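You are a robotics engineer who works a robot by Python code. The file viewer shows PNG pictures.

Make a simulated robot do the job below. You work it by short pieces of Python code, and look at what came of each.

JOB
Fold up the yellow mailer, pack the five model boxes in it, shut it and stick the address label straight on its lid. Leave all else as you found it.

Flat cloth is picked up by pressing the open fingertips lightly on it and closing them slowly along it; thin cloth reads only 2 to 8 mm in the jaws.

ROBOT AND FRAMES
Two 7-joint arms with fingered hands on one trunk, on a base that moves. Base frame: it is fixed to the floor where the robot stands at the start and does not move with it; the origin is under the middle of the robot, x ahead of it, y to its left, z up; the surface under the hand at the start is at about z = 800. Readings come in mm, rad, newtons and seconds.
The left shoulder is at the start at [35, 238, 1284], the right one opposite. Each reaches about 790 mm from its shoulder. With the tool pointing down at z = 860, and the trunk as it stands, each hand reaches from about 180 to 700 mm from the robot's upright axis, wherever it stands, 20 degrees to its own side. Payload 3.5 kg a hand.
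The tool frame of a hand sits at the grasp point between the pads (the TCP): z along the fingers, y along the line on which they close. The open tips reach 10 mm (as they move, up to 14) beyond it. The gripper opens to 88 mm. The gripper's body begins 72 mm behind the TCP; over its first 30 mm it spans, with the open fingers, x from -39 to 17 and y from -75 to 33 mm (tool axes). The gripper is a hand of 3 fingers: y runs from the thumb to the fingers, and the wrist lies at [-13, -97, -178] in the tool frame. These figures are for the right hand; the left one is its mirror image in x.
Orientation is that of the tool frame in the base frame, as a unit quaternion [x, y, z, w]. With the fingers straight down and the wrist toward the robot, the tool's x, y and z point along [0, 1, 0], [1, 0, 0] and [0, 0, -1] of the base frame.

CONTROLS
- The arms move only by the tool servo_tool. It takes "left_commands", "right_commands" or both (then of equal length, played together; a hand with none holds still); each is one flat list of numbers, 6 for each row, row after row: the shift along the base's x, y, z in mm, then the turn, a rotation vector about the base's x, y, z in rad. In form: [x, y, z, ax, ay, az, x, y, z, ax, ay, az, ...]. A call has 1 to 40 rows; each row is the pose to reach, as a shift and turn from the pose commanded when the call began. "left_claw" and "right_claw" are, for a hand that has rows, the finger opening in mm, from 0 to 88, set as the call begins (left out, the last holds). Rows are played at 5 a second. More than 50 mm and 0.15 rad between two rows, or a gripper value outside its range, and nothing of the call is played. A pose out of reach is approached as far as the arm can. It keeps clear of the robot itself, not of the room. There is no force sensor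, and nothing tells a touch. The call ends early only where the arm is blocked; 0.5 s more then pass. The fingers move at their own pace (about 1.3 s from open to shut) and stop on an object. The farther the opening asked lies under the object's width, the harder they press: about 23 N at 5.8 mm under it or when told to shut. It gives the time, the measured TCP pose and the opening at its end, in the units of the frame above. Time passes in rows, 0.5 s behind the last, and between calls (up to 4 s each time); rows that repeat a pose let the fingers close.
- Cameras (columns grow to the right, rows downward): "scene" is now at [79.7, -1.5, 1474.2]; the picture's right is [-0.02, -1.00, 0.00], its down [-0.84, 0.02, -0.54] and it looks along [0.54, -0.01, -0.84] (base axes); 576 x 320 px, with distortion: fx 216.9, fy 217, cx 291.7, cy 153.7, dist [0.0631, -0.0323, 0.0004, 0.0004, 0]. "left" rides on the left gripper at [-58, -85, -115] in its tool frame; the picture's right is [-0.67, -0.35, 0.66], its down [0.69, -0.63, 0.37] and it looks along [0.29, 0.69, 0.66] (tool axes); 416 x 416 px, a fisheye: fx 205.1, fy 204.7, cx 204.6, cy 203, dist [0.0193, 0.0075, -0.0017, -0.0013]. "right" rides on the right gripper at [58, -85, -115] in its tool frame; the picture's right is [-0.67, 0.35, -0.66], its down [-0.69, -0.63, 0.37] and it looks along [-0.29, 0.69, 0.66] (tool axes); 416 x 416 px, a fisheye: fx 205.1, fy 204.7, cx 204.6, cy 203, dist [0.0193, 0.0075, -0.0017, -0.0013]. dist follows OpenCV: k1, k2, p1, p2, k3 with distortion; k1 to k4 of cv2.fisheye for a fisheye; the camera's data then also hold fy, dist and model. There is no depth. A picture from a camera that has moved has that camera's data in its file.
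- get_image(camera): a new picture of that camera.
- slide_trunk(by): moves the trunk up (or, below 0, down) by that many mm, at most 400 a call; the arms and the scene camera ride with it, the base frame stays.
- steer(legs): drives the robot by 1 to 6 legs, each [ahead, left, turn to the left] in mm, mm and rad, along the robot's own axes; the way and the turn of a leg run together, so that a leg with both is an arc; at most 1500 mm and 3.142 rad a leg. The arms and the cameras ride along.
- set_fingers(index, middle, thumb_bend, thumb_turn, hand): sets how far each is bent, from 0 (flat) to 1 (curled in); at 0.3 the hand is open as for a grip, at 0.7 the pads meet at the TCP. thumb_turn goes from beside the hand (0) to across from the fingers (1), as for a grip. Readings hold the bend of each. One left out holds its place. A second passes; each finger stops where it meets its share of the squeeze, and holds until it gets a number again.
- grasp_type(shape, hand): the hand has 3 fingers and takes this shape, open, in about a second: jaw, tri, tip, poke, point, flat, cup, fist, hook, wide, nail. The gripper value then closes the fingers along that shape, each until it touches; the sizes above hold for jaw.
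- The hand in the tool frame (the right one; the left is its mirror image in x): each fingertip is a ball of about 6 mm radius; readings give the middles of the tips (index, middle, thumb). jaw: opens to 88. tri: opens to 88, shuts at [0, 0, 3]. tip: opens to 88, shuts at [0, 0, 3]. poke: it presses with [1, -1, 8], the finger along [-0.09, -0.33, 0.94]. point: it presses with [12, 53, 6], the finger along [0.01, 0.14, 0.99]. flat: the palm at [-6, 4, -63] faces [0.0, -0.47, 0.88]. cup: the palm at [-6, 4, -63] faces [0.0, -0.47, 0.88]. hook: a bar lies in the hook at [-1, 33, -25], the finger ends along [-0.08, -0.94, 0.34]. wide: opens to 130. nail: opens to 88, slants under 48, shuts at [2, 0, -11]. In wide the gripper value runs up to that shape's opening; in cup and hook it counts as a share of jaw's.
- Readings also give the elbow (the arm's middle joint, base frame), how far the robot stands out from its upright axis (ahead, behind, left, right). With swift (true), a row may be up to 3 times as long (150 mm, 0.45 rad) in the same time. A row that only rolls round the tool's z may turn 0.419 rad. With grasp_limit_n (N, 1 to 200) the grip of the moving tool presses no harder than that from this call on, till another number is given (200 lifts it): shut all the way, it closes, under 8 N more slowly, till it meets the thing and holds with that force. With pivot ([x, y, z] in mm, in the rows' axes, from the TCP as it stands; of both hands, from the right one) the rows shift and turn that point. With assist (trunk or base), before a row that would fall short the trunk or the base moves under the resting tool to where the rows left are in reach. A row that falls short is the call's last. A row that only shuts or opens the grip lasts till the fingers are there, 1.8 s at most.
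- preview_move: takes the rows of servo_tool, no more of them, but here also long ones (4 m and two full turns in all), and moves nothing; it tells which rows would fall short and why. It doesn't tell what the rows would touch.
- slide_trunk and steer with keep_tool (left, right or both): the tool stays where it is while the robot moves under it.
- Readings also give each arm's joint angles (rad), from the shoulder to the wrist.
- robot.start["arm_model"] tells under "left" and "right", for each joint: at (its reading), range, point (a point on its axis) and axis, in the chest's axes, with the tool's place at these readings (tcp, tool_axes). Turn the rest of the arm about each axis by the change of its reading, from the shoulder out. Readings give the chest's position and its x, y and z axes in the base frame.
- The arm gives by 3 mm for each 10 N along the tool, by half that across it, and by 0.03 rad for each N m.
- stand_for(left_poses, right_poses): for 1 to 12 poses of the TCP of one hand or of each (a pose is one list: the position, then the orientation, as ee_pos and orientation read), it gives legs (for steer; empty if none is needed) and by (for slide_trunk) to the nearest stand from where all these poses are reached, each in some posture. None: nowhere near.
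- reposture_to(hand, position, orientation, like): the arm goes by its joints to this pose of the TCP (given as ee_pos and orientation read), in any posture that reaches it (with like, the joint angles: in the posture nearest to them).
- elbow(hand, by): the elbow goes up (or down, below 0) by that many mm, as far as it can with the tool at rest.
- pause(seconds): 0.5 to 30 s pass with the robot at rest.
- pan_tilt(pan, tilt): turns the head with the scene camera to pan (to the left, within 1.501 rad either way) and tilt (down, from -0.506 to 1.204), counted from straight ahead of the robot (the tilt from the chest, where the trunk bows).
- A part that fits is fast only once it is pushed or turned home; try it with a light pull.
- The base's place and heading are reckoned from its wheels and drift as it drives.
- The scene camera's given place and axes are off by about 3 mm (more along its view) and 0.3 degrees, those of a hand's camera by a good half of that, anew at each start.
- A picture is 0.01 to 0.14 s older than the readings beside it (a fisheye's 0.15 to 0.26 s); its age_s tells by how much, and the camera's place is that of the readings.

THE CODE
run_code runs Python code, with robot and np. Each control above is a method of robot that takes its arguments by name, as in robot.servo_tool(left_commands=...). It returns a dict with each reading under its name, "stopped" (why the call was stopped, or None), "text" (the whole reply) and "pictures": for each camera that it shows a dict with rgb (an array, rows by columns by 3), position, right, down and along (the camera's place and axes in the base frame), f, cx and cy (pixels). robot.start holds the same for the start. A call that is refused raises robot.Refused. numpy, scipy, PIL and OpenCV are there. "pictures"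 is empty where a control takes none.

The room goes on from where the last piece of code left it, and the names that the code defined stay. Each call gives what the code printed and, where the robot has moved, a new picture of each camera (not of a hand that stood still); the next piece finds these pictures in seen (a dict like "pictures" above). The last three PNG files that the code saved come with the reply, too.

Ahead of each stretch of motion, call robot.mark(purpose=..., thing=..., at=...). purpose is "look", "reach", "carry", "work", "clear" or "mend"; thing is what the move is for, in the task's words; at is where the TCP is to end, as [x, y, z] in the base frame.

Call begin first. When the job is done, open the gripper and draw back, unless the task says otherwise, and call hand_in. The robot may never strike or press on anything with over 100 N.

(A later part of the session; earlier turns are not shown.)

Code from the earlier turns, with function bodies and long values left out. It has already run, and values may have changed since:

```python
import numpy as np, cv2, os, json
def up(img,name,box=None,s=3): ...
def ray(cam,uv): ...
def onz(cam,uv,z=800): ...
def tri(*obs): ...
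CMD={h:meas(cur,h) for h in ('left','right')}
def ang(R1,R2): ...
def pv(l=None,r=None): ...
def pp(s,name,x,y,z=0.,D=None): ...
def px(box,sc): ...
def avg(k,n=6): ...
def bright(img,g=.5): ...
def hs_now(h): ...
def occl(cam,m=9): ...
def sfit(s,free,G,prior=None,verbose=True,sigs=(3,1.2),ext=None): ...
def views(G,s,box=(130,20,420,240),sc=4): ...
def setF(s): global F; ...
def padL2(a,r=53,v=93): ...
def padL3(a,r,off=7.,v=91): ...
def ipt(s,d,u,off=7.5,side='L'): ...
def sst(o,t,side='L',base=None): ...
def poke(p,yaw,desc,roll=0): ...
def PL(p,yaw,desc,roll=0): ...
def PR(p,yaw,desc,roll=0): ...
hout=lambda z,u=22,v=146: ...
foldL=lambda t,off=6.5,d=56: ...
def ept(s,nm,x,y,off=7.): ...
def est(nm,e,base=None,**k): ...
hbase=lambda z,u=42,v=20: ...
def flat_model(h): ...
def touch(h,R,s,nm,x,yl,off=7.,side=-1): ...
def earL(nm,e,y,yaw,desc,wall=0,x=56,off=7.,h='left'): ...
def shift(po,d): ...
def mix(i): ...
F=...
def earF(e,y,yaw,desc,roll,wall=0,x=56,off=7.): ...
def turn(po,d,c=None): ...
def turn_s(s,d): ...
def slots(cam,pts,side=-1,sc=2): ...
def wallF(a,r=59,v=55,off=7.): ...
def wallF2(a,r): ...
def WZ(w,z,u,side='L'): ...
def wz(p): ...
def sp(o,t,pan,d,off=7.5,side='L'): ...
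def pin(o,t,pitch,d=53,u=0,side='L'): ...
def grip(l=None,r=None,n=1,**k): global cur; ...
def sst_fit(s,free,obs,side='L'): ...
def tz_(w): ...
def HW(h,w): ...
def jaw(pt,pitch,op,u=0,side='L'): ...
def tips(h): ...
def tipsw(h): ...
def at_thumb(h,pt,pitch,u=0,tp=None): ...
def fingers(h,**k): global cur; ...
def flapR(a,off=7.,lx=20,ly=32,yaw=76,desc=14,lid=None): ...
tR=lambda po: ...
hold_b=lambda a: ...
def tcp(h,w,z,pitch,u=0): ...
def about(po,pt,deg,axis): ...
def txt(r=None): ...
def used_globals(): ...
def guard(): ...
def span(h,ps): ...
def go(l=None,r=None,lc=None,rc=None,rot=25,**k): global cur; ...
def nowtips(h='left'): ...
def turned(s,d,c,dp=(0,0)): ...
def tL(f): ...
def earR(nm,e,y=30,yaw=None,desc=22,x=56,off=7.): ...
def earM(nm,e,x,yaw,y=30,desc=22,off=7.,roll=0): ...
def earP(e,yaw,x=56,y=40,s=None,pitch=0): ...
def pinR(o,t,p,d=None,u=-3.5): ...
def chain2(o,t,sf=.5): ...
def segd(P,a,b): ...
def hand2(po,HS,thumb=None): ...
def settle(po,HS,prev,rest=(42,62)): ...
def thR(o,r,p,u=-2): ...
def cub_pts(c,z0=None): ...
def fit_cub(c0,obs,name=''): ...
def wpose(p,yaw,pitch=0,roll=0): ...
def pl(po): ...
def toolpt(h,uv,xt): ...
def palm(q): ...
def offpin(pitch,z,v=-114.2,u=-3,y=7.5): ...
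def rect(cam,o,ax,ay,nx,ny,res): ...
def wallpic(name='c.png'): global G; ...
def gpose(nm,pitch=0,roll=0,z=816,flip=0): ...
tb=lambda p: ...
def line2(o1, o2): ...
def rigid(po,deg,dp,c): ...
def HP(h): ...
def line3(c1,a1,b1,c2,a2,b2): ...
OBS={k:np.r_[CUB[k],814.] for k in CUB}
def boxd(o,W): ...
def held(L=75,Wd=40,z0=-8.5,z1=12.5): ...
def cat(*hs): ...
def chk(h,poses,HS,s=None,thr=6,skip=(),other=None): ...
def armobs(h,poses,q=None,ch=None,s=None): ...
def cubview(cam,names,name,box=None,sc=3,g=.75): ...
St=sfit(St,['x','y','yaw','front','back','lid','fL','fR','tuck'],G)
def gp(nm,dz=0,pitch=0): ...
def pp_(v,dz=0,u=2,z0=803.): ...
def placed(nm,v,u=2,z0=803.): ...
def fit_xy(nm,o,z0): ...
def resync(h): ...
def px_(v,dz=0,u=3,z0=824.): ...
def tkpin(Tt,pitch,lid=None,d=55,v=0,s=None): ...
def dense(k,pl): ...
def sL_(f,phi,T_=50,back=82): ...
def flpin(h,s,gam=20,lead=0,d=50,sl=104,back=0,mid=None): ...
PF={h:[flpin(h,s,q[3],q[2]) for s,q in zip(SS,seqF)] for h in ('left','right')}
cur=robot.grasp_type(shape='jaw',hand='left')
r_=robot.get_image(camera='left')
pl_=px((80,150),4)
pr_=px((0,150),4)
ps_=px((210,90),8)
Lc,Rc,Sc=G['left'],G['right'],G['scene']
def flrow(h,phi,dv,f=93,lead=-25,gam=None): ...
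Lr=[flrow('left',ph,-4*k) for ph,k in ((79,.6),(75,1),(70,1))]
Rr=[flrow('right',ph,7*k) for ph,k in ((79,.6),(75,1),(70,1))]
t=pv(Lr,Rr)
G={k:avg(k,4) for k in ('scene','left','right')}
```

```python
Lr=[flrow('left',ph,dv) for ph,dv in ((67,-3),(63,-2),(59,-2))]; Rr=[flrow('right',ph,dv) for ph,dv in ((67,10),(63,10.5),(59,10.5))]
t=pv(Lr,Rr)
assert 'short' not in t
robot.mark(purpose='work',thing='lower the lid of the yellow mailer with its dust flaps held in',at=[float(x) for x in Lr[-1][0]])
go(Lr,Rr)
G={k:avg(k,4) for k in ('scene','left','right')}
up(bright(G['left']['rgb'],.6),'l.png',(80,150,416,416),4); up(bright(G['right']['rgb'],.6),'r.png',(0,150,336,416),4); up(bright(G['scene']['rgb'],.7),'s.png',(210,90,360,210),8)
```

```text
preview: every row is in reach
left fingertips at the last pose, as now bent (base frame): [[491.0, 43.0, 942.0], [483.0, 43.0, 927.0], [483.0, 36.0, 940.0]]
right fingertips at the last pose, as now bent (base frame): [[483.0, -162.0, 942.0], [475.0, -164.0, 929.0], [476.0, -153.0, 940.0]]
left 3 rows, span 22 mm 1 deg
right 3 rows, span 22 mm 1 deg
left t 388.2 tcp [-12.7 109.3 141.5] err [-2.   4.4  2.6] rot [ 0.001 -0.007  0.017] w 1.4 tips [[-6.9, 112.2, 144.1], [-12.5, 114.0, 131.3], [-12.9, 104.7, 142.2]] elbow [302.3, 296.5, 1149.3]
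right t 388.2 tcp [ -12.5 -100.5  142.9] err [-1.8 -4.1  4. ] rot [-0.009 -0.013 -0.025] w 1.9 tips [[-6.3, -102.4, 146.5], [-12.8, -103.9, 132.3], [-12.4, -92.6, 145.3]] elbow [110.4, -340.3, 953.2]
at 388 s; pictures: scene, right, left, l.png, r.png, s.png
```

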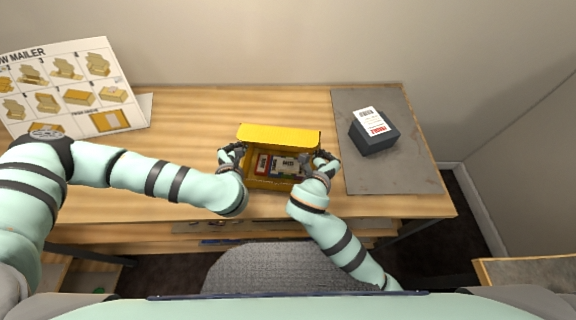

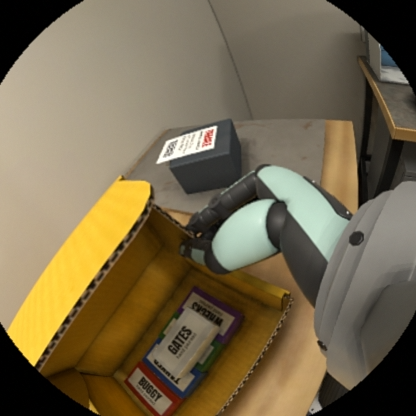

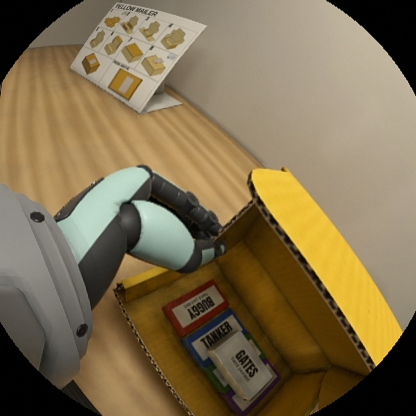

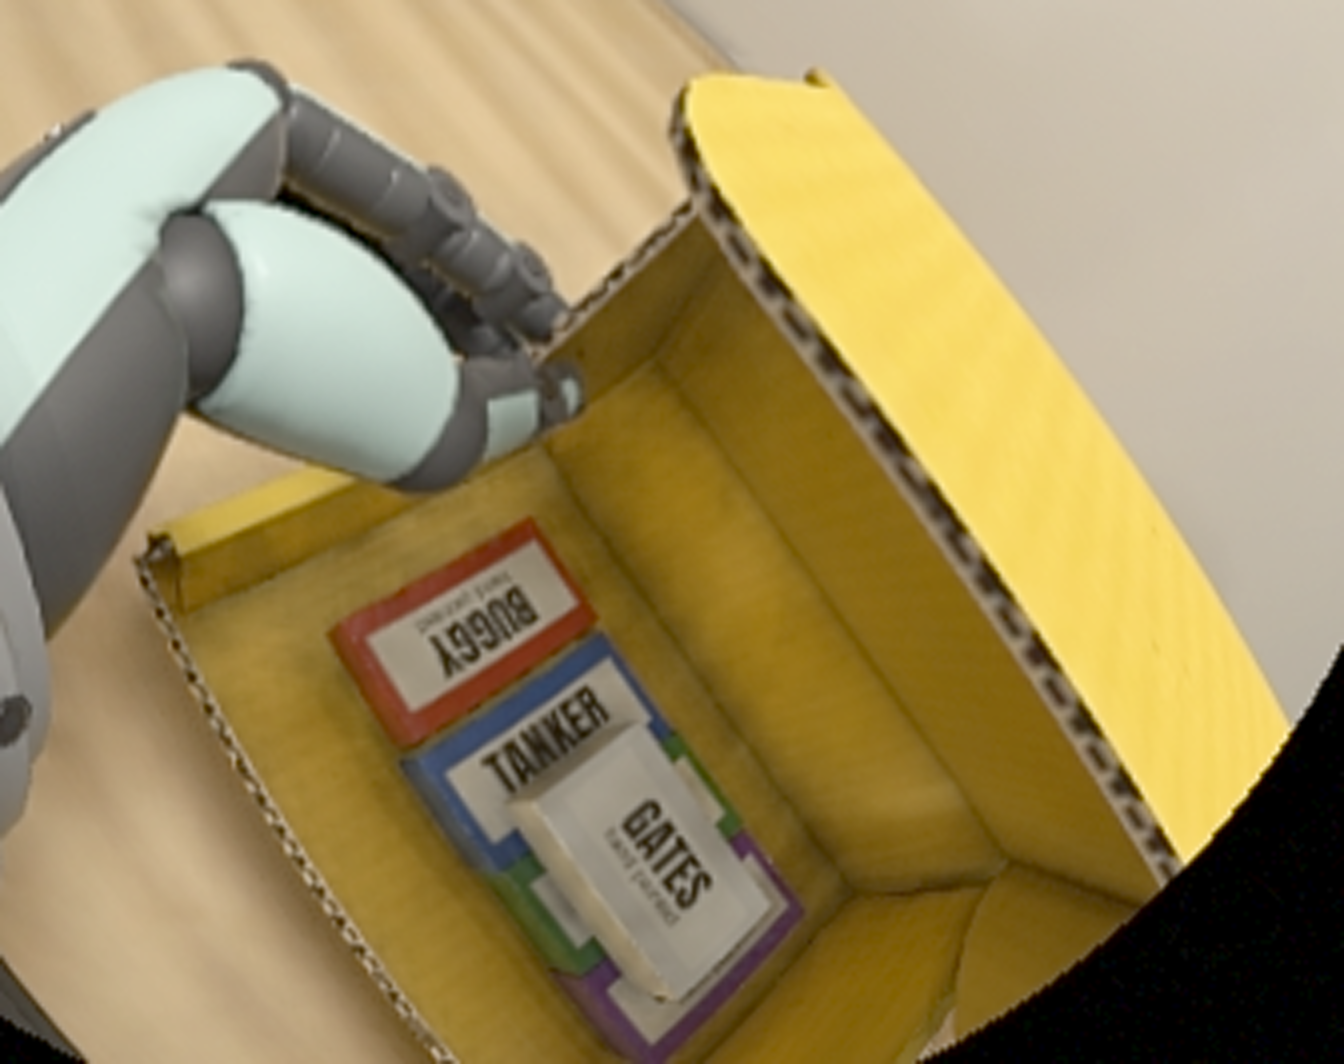

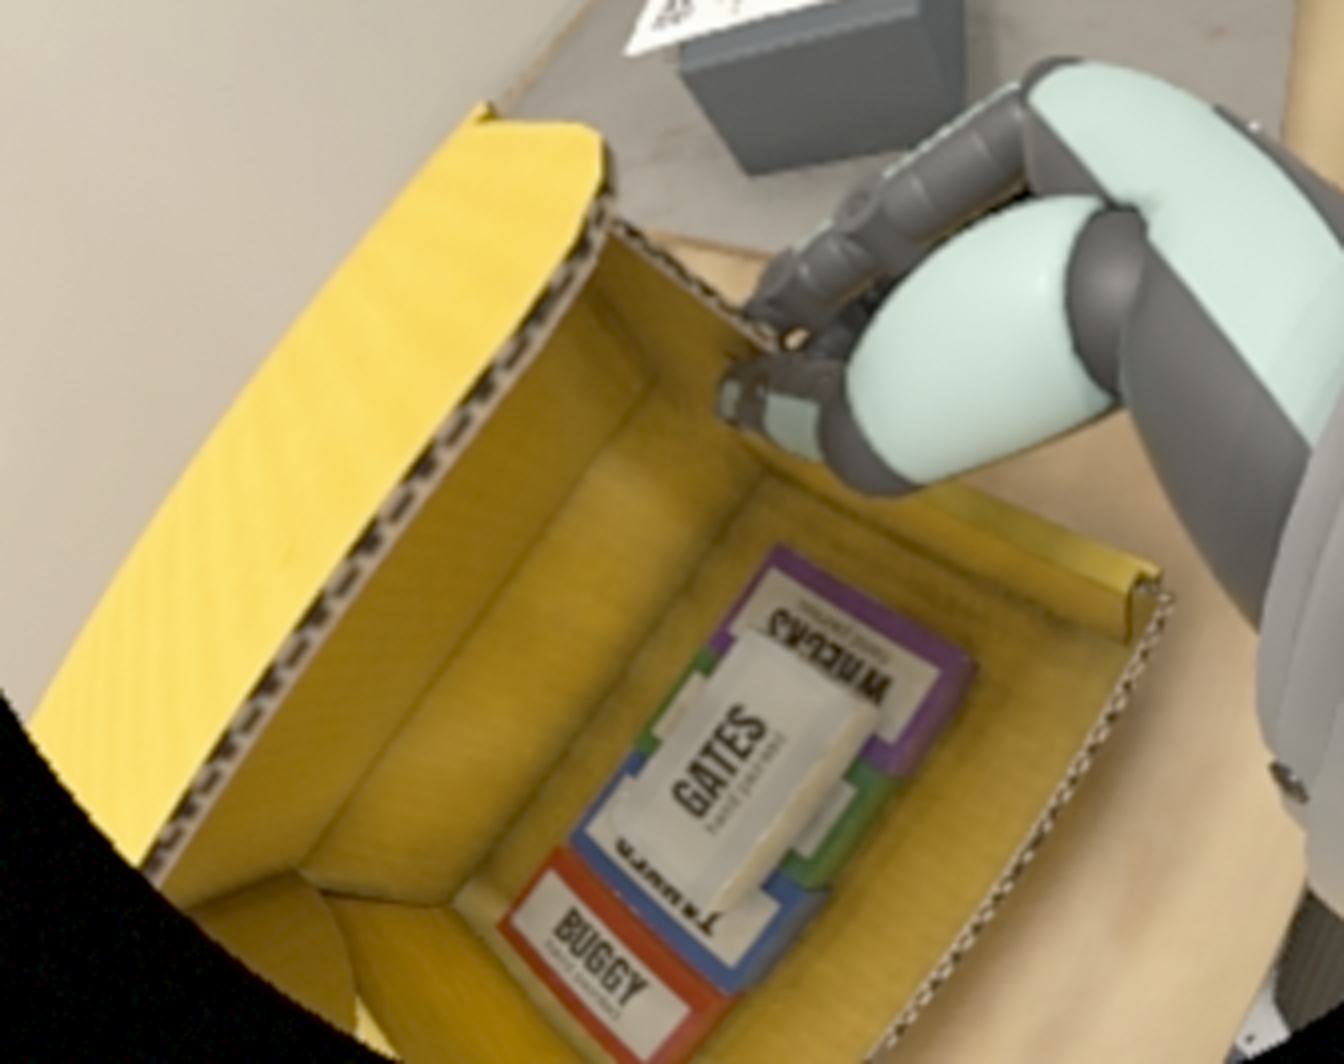

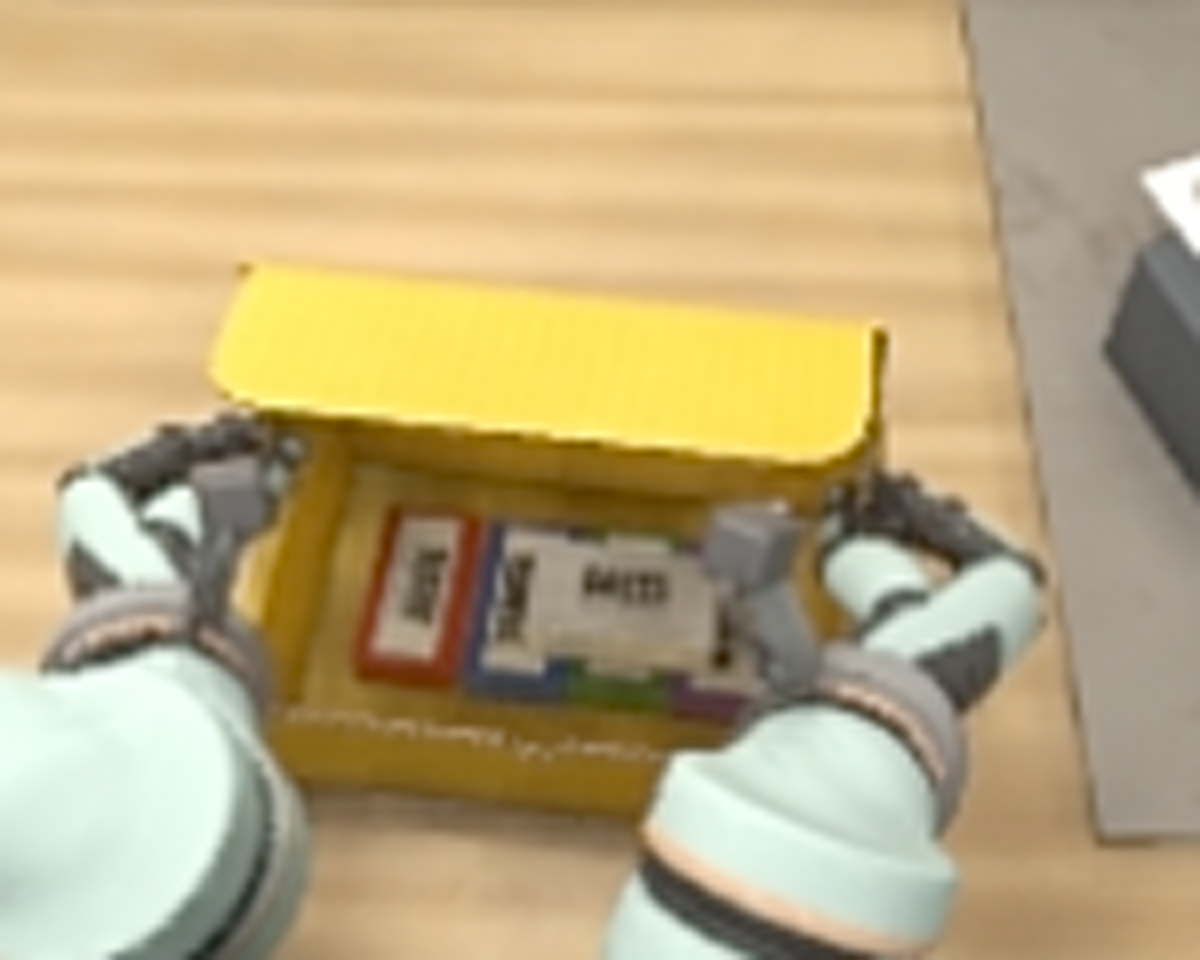

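```python
c=F.w([-4.5,7.6,0]); Sn=dict(St,x=float(c[0]),y=float(c[1]),yaw=-2.6,back=83.5,fL=96,fR=91,tuck=50,lid=180-60-83.5)
s5=sfit(Sn,['x','y','yaw','lid','tuck'],G)
views(G,s5,box=(210,90,360,210),sc=7)
phs=(55,50,45,41,38)
for h,dv in (('left',-1),('right',10.5)):
    for g0 in (120,112):
        print(h,g0)
        Pz=[flrow(h,ph,dv+(4 if h=='left' else -4),gam=min(120-ph,g0-42)) for ph in phs]
        chk(h,Pz,HW(h,3),lambda i:dict(Sn,lid=180-phs[i]-1-83.5),thr=8,skip=('fL','fR'))
```

```text
{'x': 493.5, 'y': -57.3, 'yaw': -2.2, 'lid': 34.7, 'tuck': 46.7} cost 8850.1
left 120
  row 5 {'mi2-sL-': 6.8, 'mi1-sL-': 7.0}
left 112
  row 5 {'mi1-sL-': 6.4, 'mi2-sL-': 6.7, 'mi1-oL-': 7.5}
right 120
  row 5 {'mi2-sR-': 6.7}
right 112
  row 5 {'mi2-sR-': 6.8}
at 388 s; pictures: s.png, l.png, r.png
```

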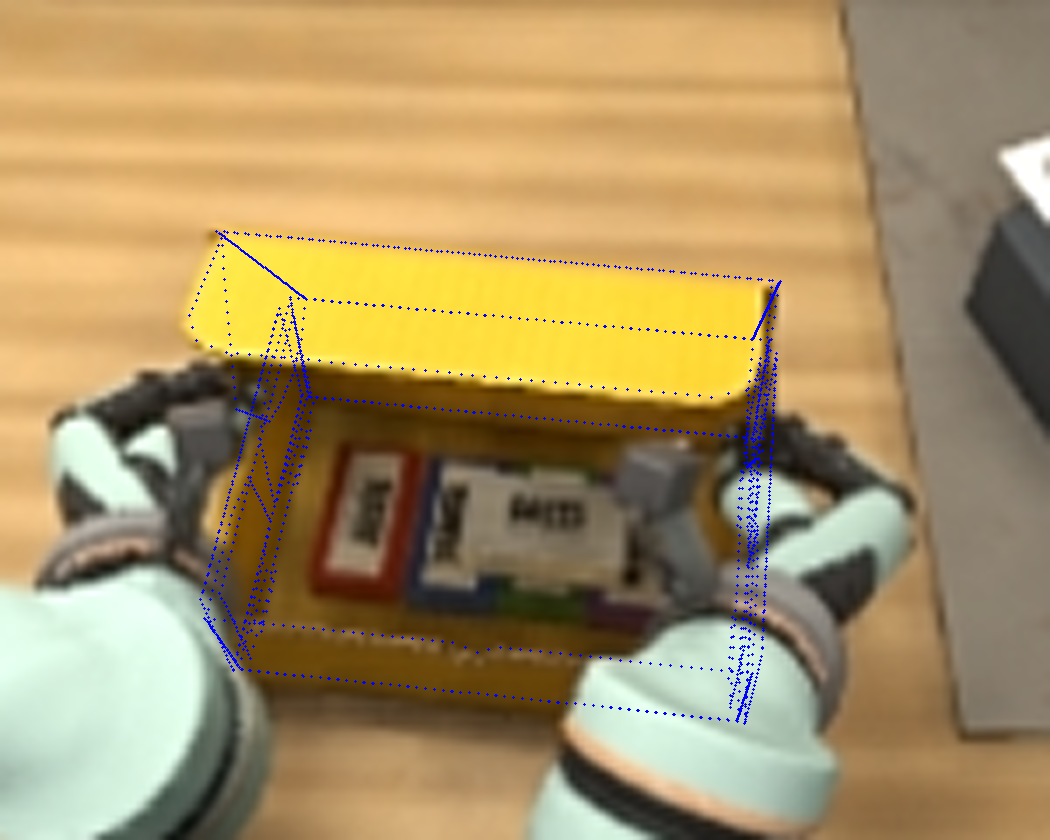

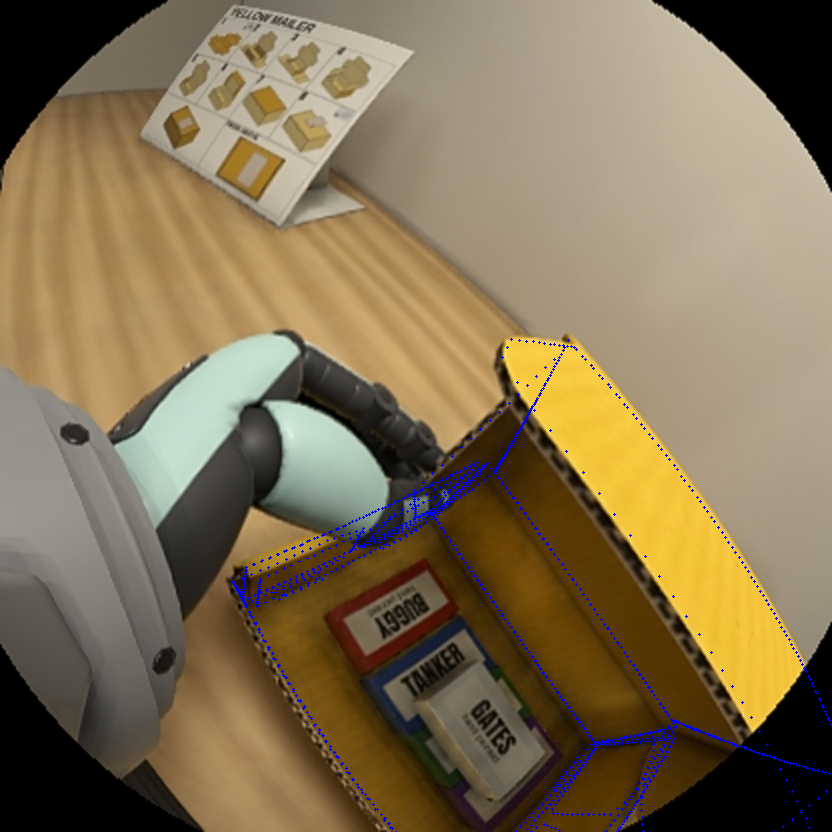

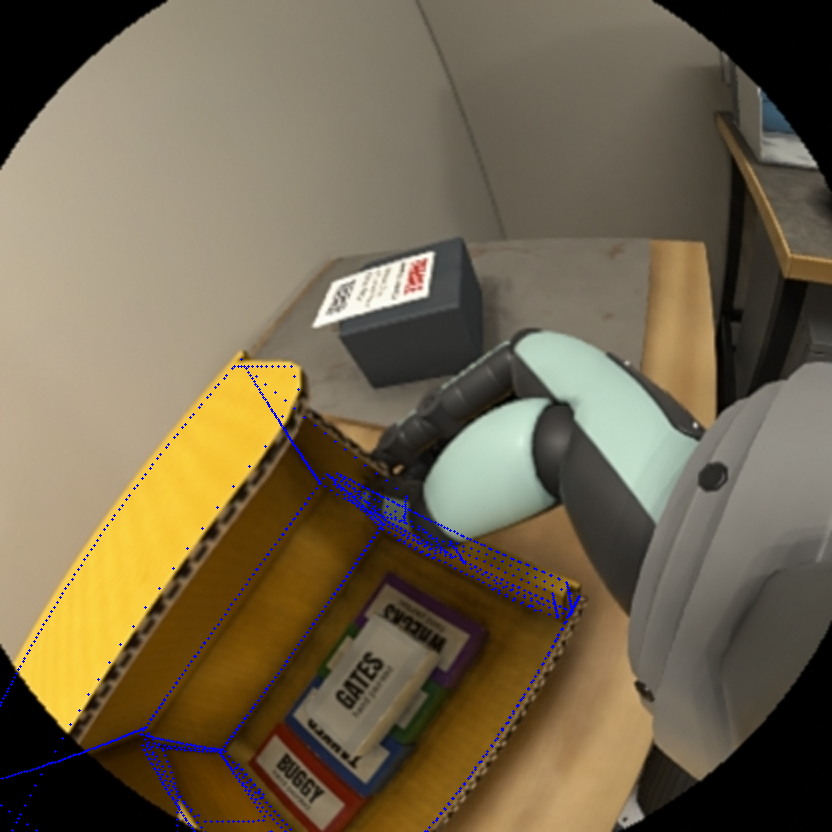

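```python
phs=(56,51,46,41,37.5)
Lr=[flrow('left',ph,-1.5,gam=min(120-ph,76)) for ph in phs]; Rr=[flrow('right',ph,10.5,gam=min(120-ph,76)) for ph in phs]
t=pv(Lr,Rr)
assert 'short' not in t
robot.mark(purpose='work',thing='lower the lid of the yellow mailer with its dust flaps held in',at=[float(x) for x in Lr[-1][0]])
go(Lr,Rr)
print(cur['left_joint angles'],cur['right_joint angles'])
G={k:avg(k,4) for k in ('scene','left','right')}
up(bright(G['left']['rgb'],.6),'l.png',(80,130,416,416),4); up(bright(G['right']['rgb'],.6),'r.png',(0,130,336,416),4); up(bright(G['scene']['rgb'],.7),'s.png',(210,90,360,210),8)
```

```text
preview: right hand would fall short: row 5 (row 5: the arm would meet the robot's body; short by 10.0 mm and 0.07 rad; another posture of the arm reaches the last pose; with assist the robot looks for a place from which the rows are in reach)
left fingertips at the last pose, as now bent (base frame): [[474.0, 44.0, 903.0], [469.0, 45.0, 890.0], [466.0, 37.0, 900.0]]
right fingertips at the last pose, as now bent (base frame): [[466.0, -162.0, 903.0], [460.0, -163.0, 889.0], [459.0, -152.0, 901.0]]
Traceback (most recent call last):
  File "code269", line 4, in <module>
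    assert 'short' not in t
           ^^^^^^^^^^^^^^^^
AssertionError
at 388 s; pictures: scene
```

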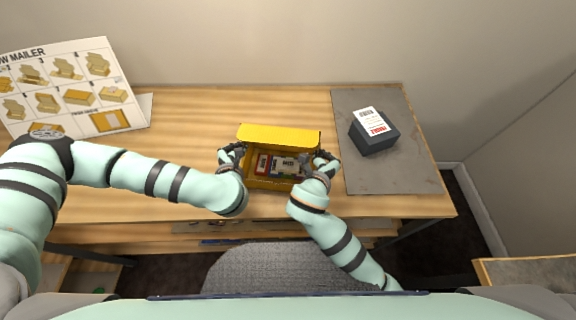

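```python
import io, contextlib
def quiet(f,*a,**k):
    with contextlib.redirect_stdout(io.StringIO()): return f(*a,**k)
for g0,ld in ((120,-25),(124,-25),(120,-29),(124,-29),(128,-25)):
    Rr=[flrow('right',ph,10.5,gam=120-ph+(g0-120)*k,lead=-25+(ld+25)*k) for ph,k in zip(phs,np.linspace(.2,1,5))]
    t=quiet(pv,None,Rr); print(g0,ld,t.split('\n')[0][:150])
    chk('right',[(Rr[-1][0]+[0,-4,3],Rr[-1][1])],HW('right',3),dict(s5,lid=180-40-83.5,x=491),thr=10,skip=('fL','fR'))
```

```text
120 -25 every row is in reach
  row 1 {'mi2-sR-': 8.7}
124 -25 every row is in reach
  row 1 {'th0-tuck+': 8.2, 'mi2-sR-': 8.8}
120 -29 every row is in reach
  row 1 {'mi2-sR-': 8.4, 'mi2-iR+': 9.9}
124 -29 every row is in reach
  row 1 {'mi2-sR-': 8.5, 'mi2-iR+': 10.0}
128 -25 every row is in reach
  row 1 {'th0-tuck+': 4.4, 'mi2-sR-': 8.8}
at 388 s; pictures: scene
```

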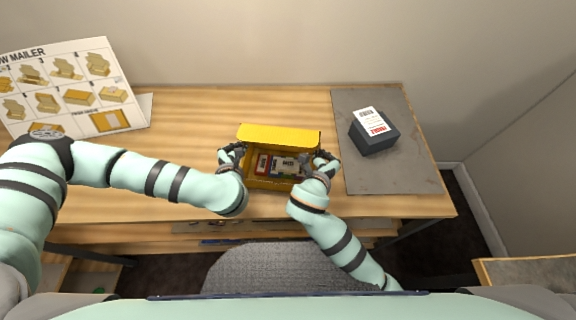

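```python
Lr=[flrow('left',ph,-1.5) for ph in phs]; Rr=[flrow('right',ph,10.5,lead=-25-2*k) for ph,k in zip(phs,np.linspace(.2,1,5))]
t=pv(Lr,Rr)
assert 'short' not in t
robot.mark(purpose='work',thing='lower the lid of the yellow mailer with its dust flaps held in',at=[float(x) for x in Lr[-1][0]])
go(Lr,Rr)
print(cur['left_joint angles'],cur['right_joint angles'])
G={k:avg(k,4) for k in ('scene','left','right')}
up(bright(G['left']['rgb'],.6),'l.png',(80,130,416,416),4); up(bright(G['right']['rgb'],.6),'r.png',(0,130,336,416),4); up(bright(G['scene']['rgb'],.7),'s.png',(210,90,360,210),8)
```

```text
preview: every row is in reach
left fingertips at the last pose, as now bent (base frame): [[475.0, 44.0, 902.0], [468.0, 45.0, 890.0], [467.0, 37.0, 900.0]]
right fingertips at the last pose, as now bent (base frame): [[467.0, -162.0, 902.0], [460.0, -163.0, 889.0], [460.0, -152.0, 901.0]]
left 5 rows, span 43 mm 1 deg
right 5 rows, span 43 mm 3 deg
left t 389.7 tcp [-28.7 110.6 101.2] err [-1.5  5.2  2. ] rot [ 0.007 -0.008  0.02 ] w 1.4 tips [[-22.2, 112.8, 104.3], [-30.4, 112.8, 91.7], [-29.0, 104.9, 101.1]] elbow [287.7, 292.4, 1119.2]
right t 389.7 tcp [-29.6 -99.4 102.3] err [-2.5 -2.9  3.2] rot [-0.014 -0.009 -0.029] w 2.2 tips [[-22.1, -101.0, 104.5], [-31.7, -102.8, 90.1], [-30.8, -91.5, 103.8]] elbow [73.4, -341.1, 956.4]
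[0.93, 0.749, -1.761, 2.075, 2.238, 2.018, -0.257] [-0.143, 0.007, -0.749, 1.937, -0.604, -1.482, 3.03]
at 390 s; pictures: scene, right, left, l.png, r.png, s.png
```

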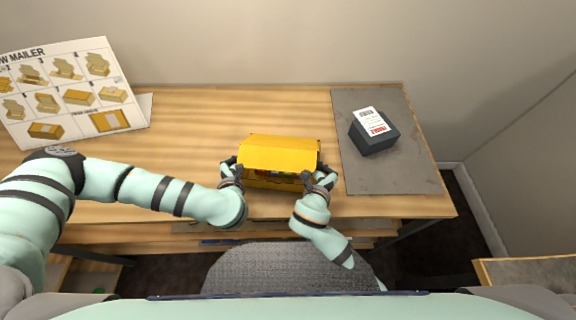

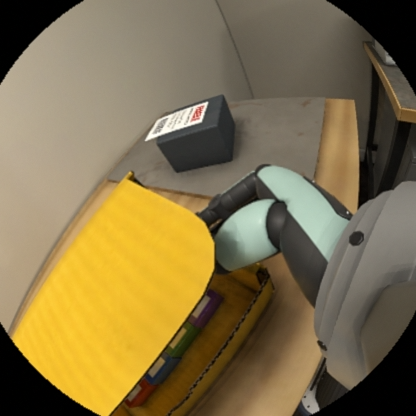

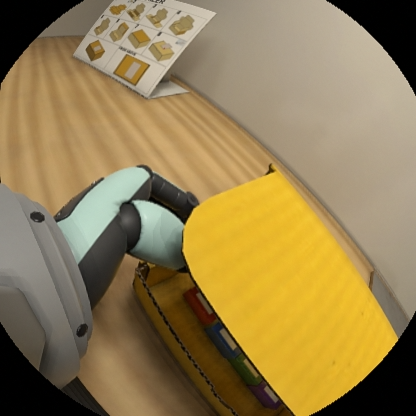

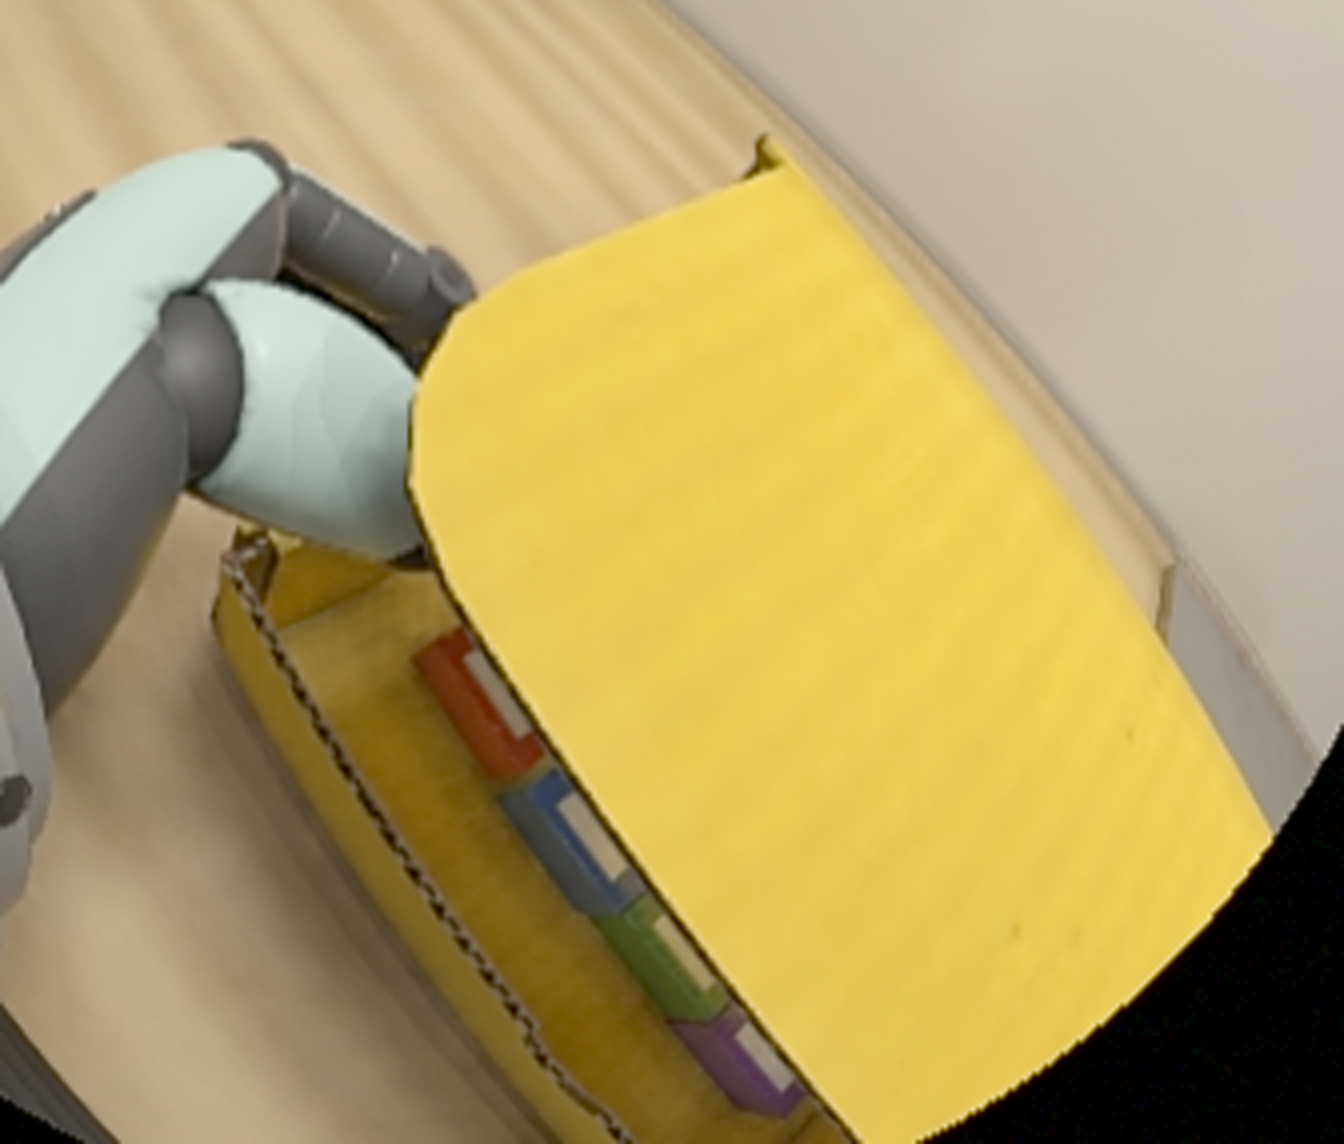

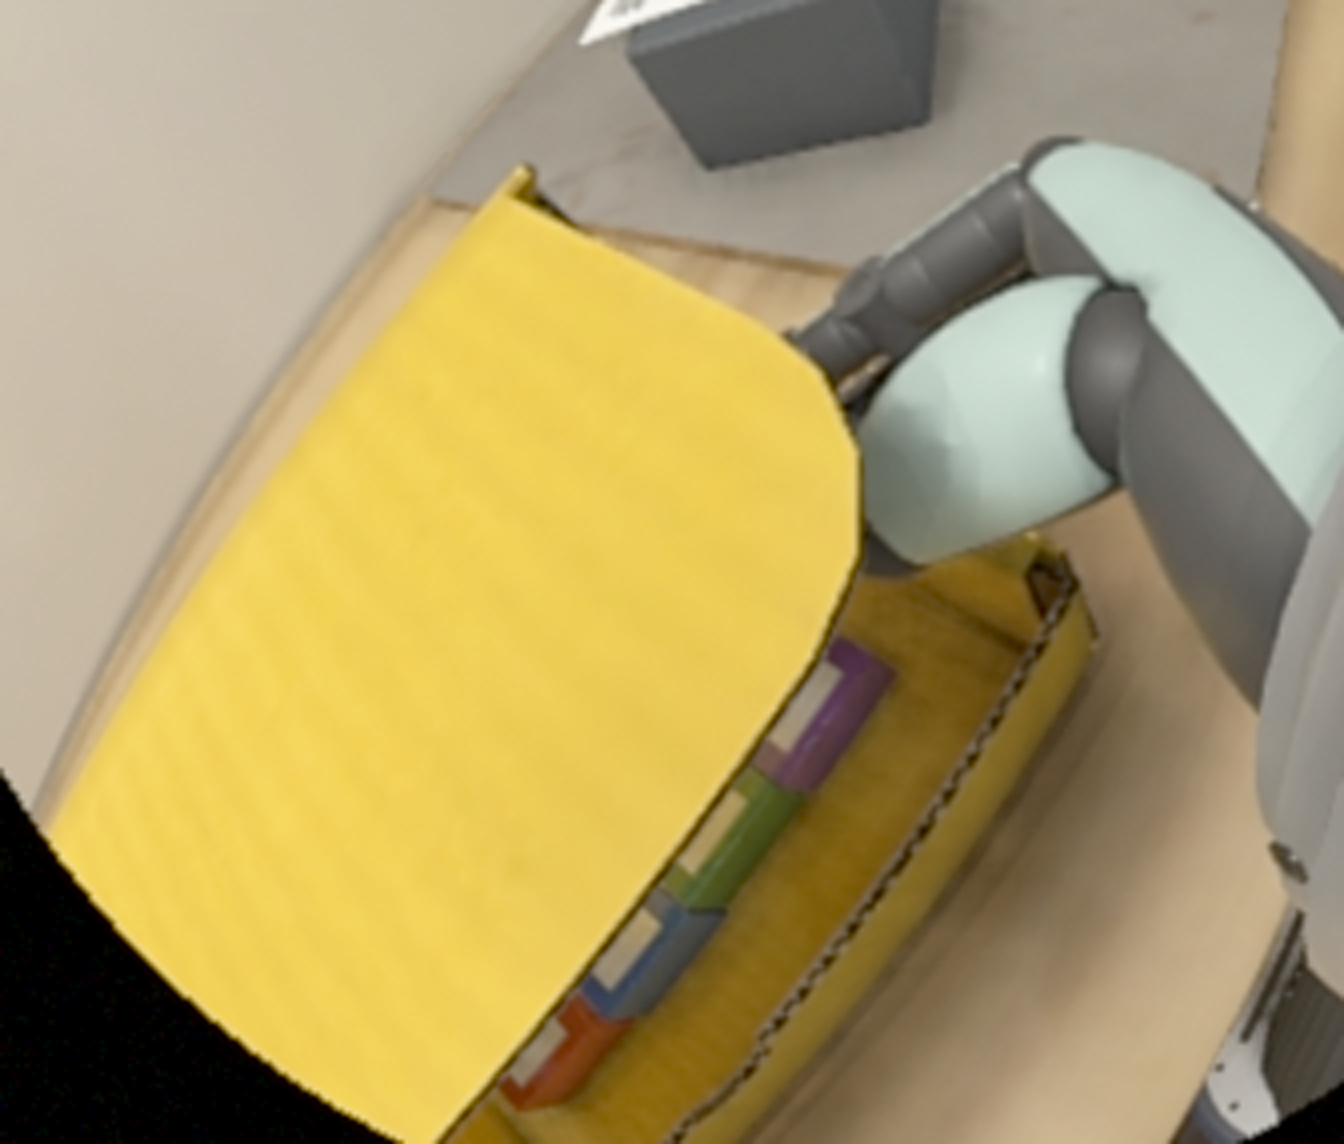

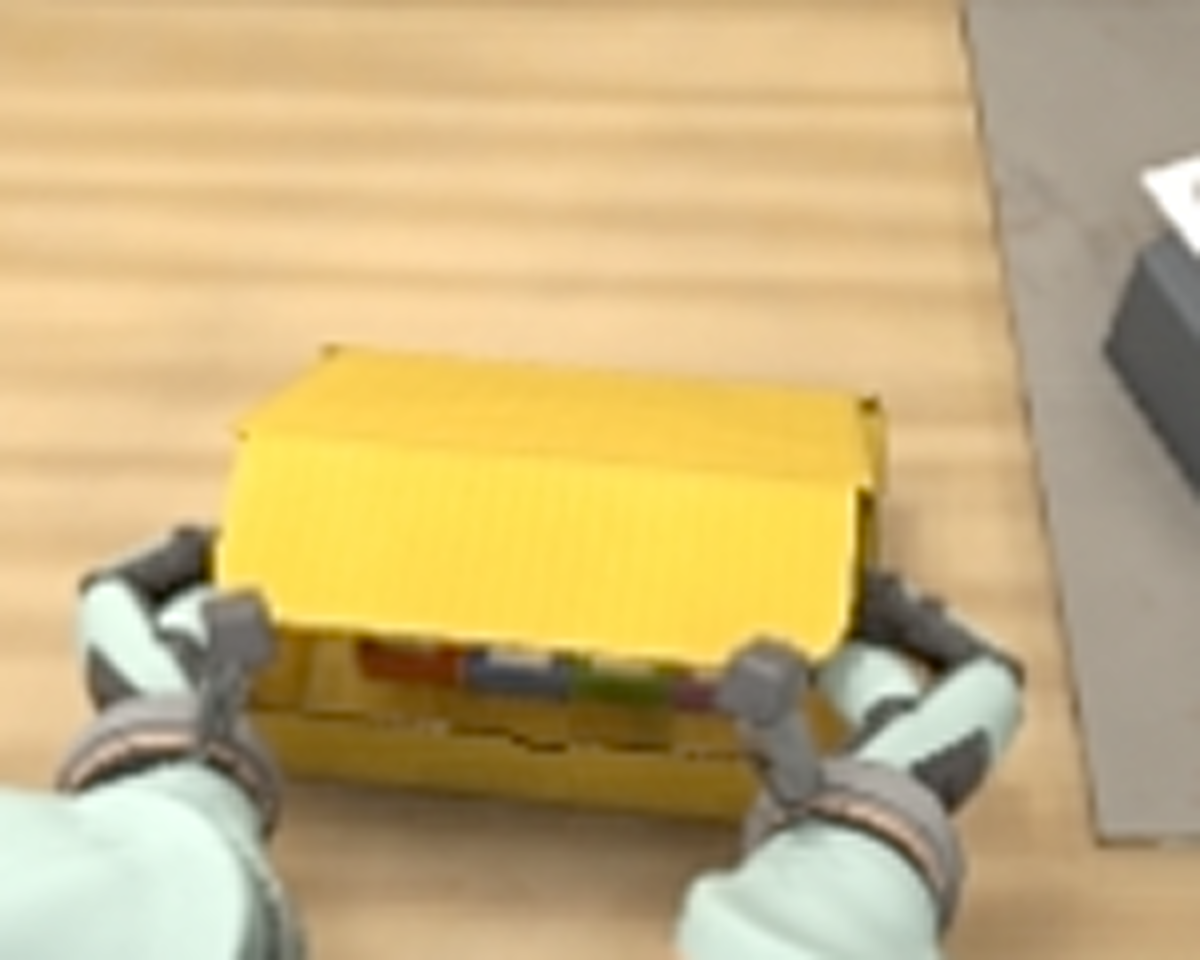

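```python
pl_=px((80,130),4); pr_=px((0,130),4); ps_=px((210,90),8)
Lc,Rc,Sc=G['left'],G['right'],G['scene']
for nm,o in (('lidL',[(Lc,pl_(768,138)),(Sc,ps_(238,432))]),('lidR',[(Rc,pr_(525,170)),(Sc,ps_(875,488))]),('notch',[(Lc,pl_(545,1052)),(Rc,pr_(757,1062)),(Sc,ps_(545,748))])):
    p,res=tri(*o); print(nm,F.l(p).round(1),res)
for nm,c,uv in (('hinge L',Sc,ps_(335,348)),('hinge R',Sc,ps_(860,397)),('frontTL',Lc,pl_(232,555)),('frontTR',Rc,pr_(1070,575)),('front s1',Sc,ps_(300,714)),('front s2',Sc,ps_(720,755))): print(nm,F.l(onz(c,uv,875.5)).round(1))
for nm,c,uv in (('botFL',Lc,pl_(213,620)),('botFR',Rc,pr_(1098,635)),('bot s1',Sc,ps_(320,783)),('bot s2',Sc,ps_(740,820))): print(nm,F.l(onz(c,uv,800)).round(1))
# tuck tip edge: intersect the planes seen from scene and each hand camera
def plane2(c,a,b): n=np.cross(ray(c,a),ray(c,b)); return n/np.linalg.norm(n),c['position']
n1,p1=plane2(Sc,ps_(290,623),ps_(710,662))
for c,uvs in ((Lc,[pl_(470,630),pl_(640,875),pl_(840,1120)]),(Rc,[pr_(810,672),pr_(640,895),pr_(470,1105)])):
    for uv in uvs:
        r=ray(c,uv); t=(p1-c['position'])@n1/(r@n1); print('tip',F.l(c['position']+t*r).round(1))
print(F.l(Sc['position']).round(0),F.l(Lc['position']).round(0),F.l(Rc['position']).round(0))
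```

```text
lidL [-30.9 111.8 177.7] [0.1 0.1]
lidR [-30.  -99.6 177.7] [0.3 0.3]
notch [-81.    6.9  60.3] [0.6 0.9 1.3]
hinge L [ 82.6 119.   75.5]
hinge R [ 81.5 -99.7  75.5]
frontTL [-82.5 120.5  75.5]
frontTR [ -81.5 -109.    75.5]
front s1 [-83.7  97.2  75.5]
front s2 [-83.4 -56.7  75.5]
botFL [-76.3 126.5   0. ]
botFR [ -75.9 -114.2    0. ]
bot s1 [-78.8 103.1   0. ]
bot s2 [-76.4 -66.7   0. ]
tip [-87.3  83.7 153.7]
tip [-90.2  58.2 159.6]
tip [-83.9  14.6 147.7]
tip [-213.9  -84.4  400.6]
tip [-96.7 -53.8 173.1]
tip [-94.5 -26.2 168.5]
[-344.  -60.  653.] [-121.   81.  222.] [-123.  -76.  223.]
at 390 s; pictures: none, as the robot has not moved
```

```python
c=F.w([-.8,6.2,0]); Sn=dict(St,x=float(c[0]),y=float(c[1]),yaw=-2.2,back=86,front=86,fL=93,fR=91,tuck=50,lid=180-42.7-86)
s6=sfit(Sn,['tuck'],G); s6b=sfit(s6,['tuck','lid'],G)
views(G,s6,box=(210,90,360,210),sc=7)
for Tt in (45,50,55): print(Tt,F.l(pp(dict(Sn,tuck=Tt),'tuck',70,0)).round(1))
print(OBS.keys())
```

```text
{'tuck': 55.3} cost 2230.6
{'tuck': 55.8, 'lid': 51.2} cost 2212.5
45 [-99.2   6.4 173.2]
50 [-98.7   6.4 167.2]
55 [-97.6   6.4 161.1]
dict_keys(['red', 'white', 'blue', 'purple', 'green', 'disp', 'label', 'mat'])
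at 390 s; pictures: s.png, l.png, r.png
```

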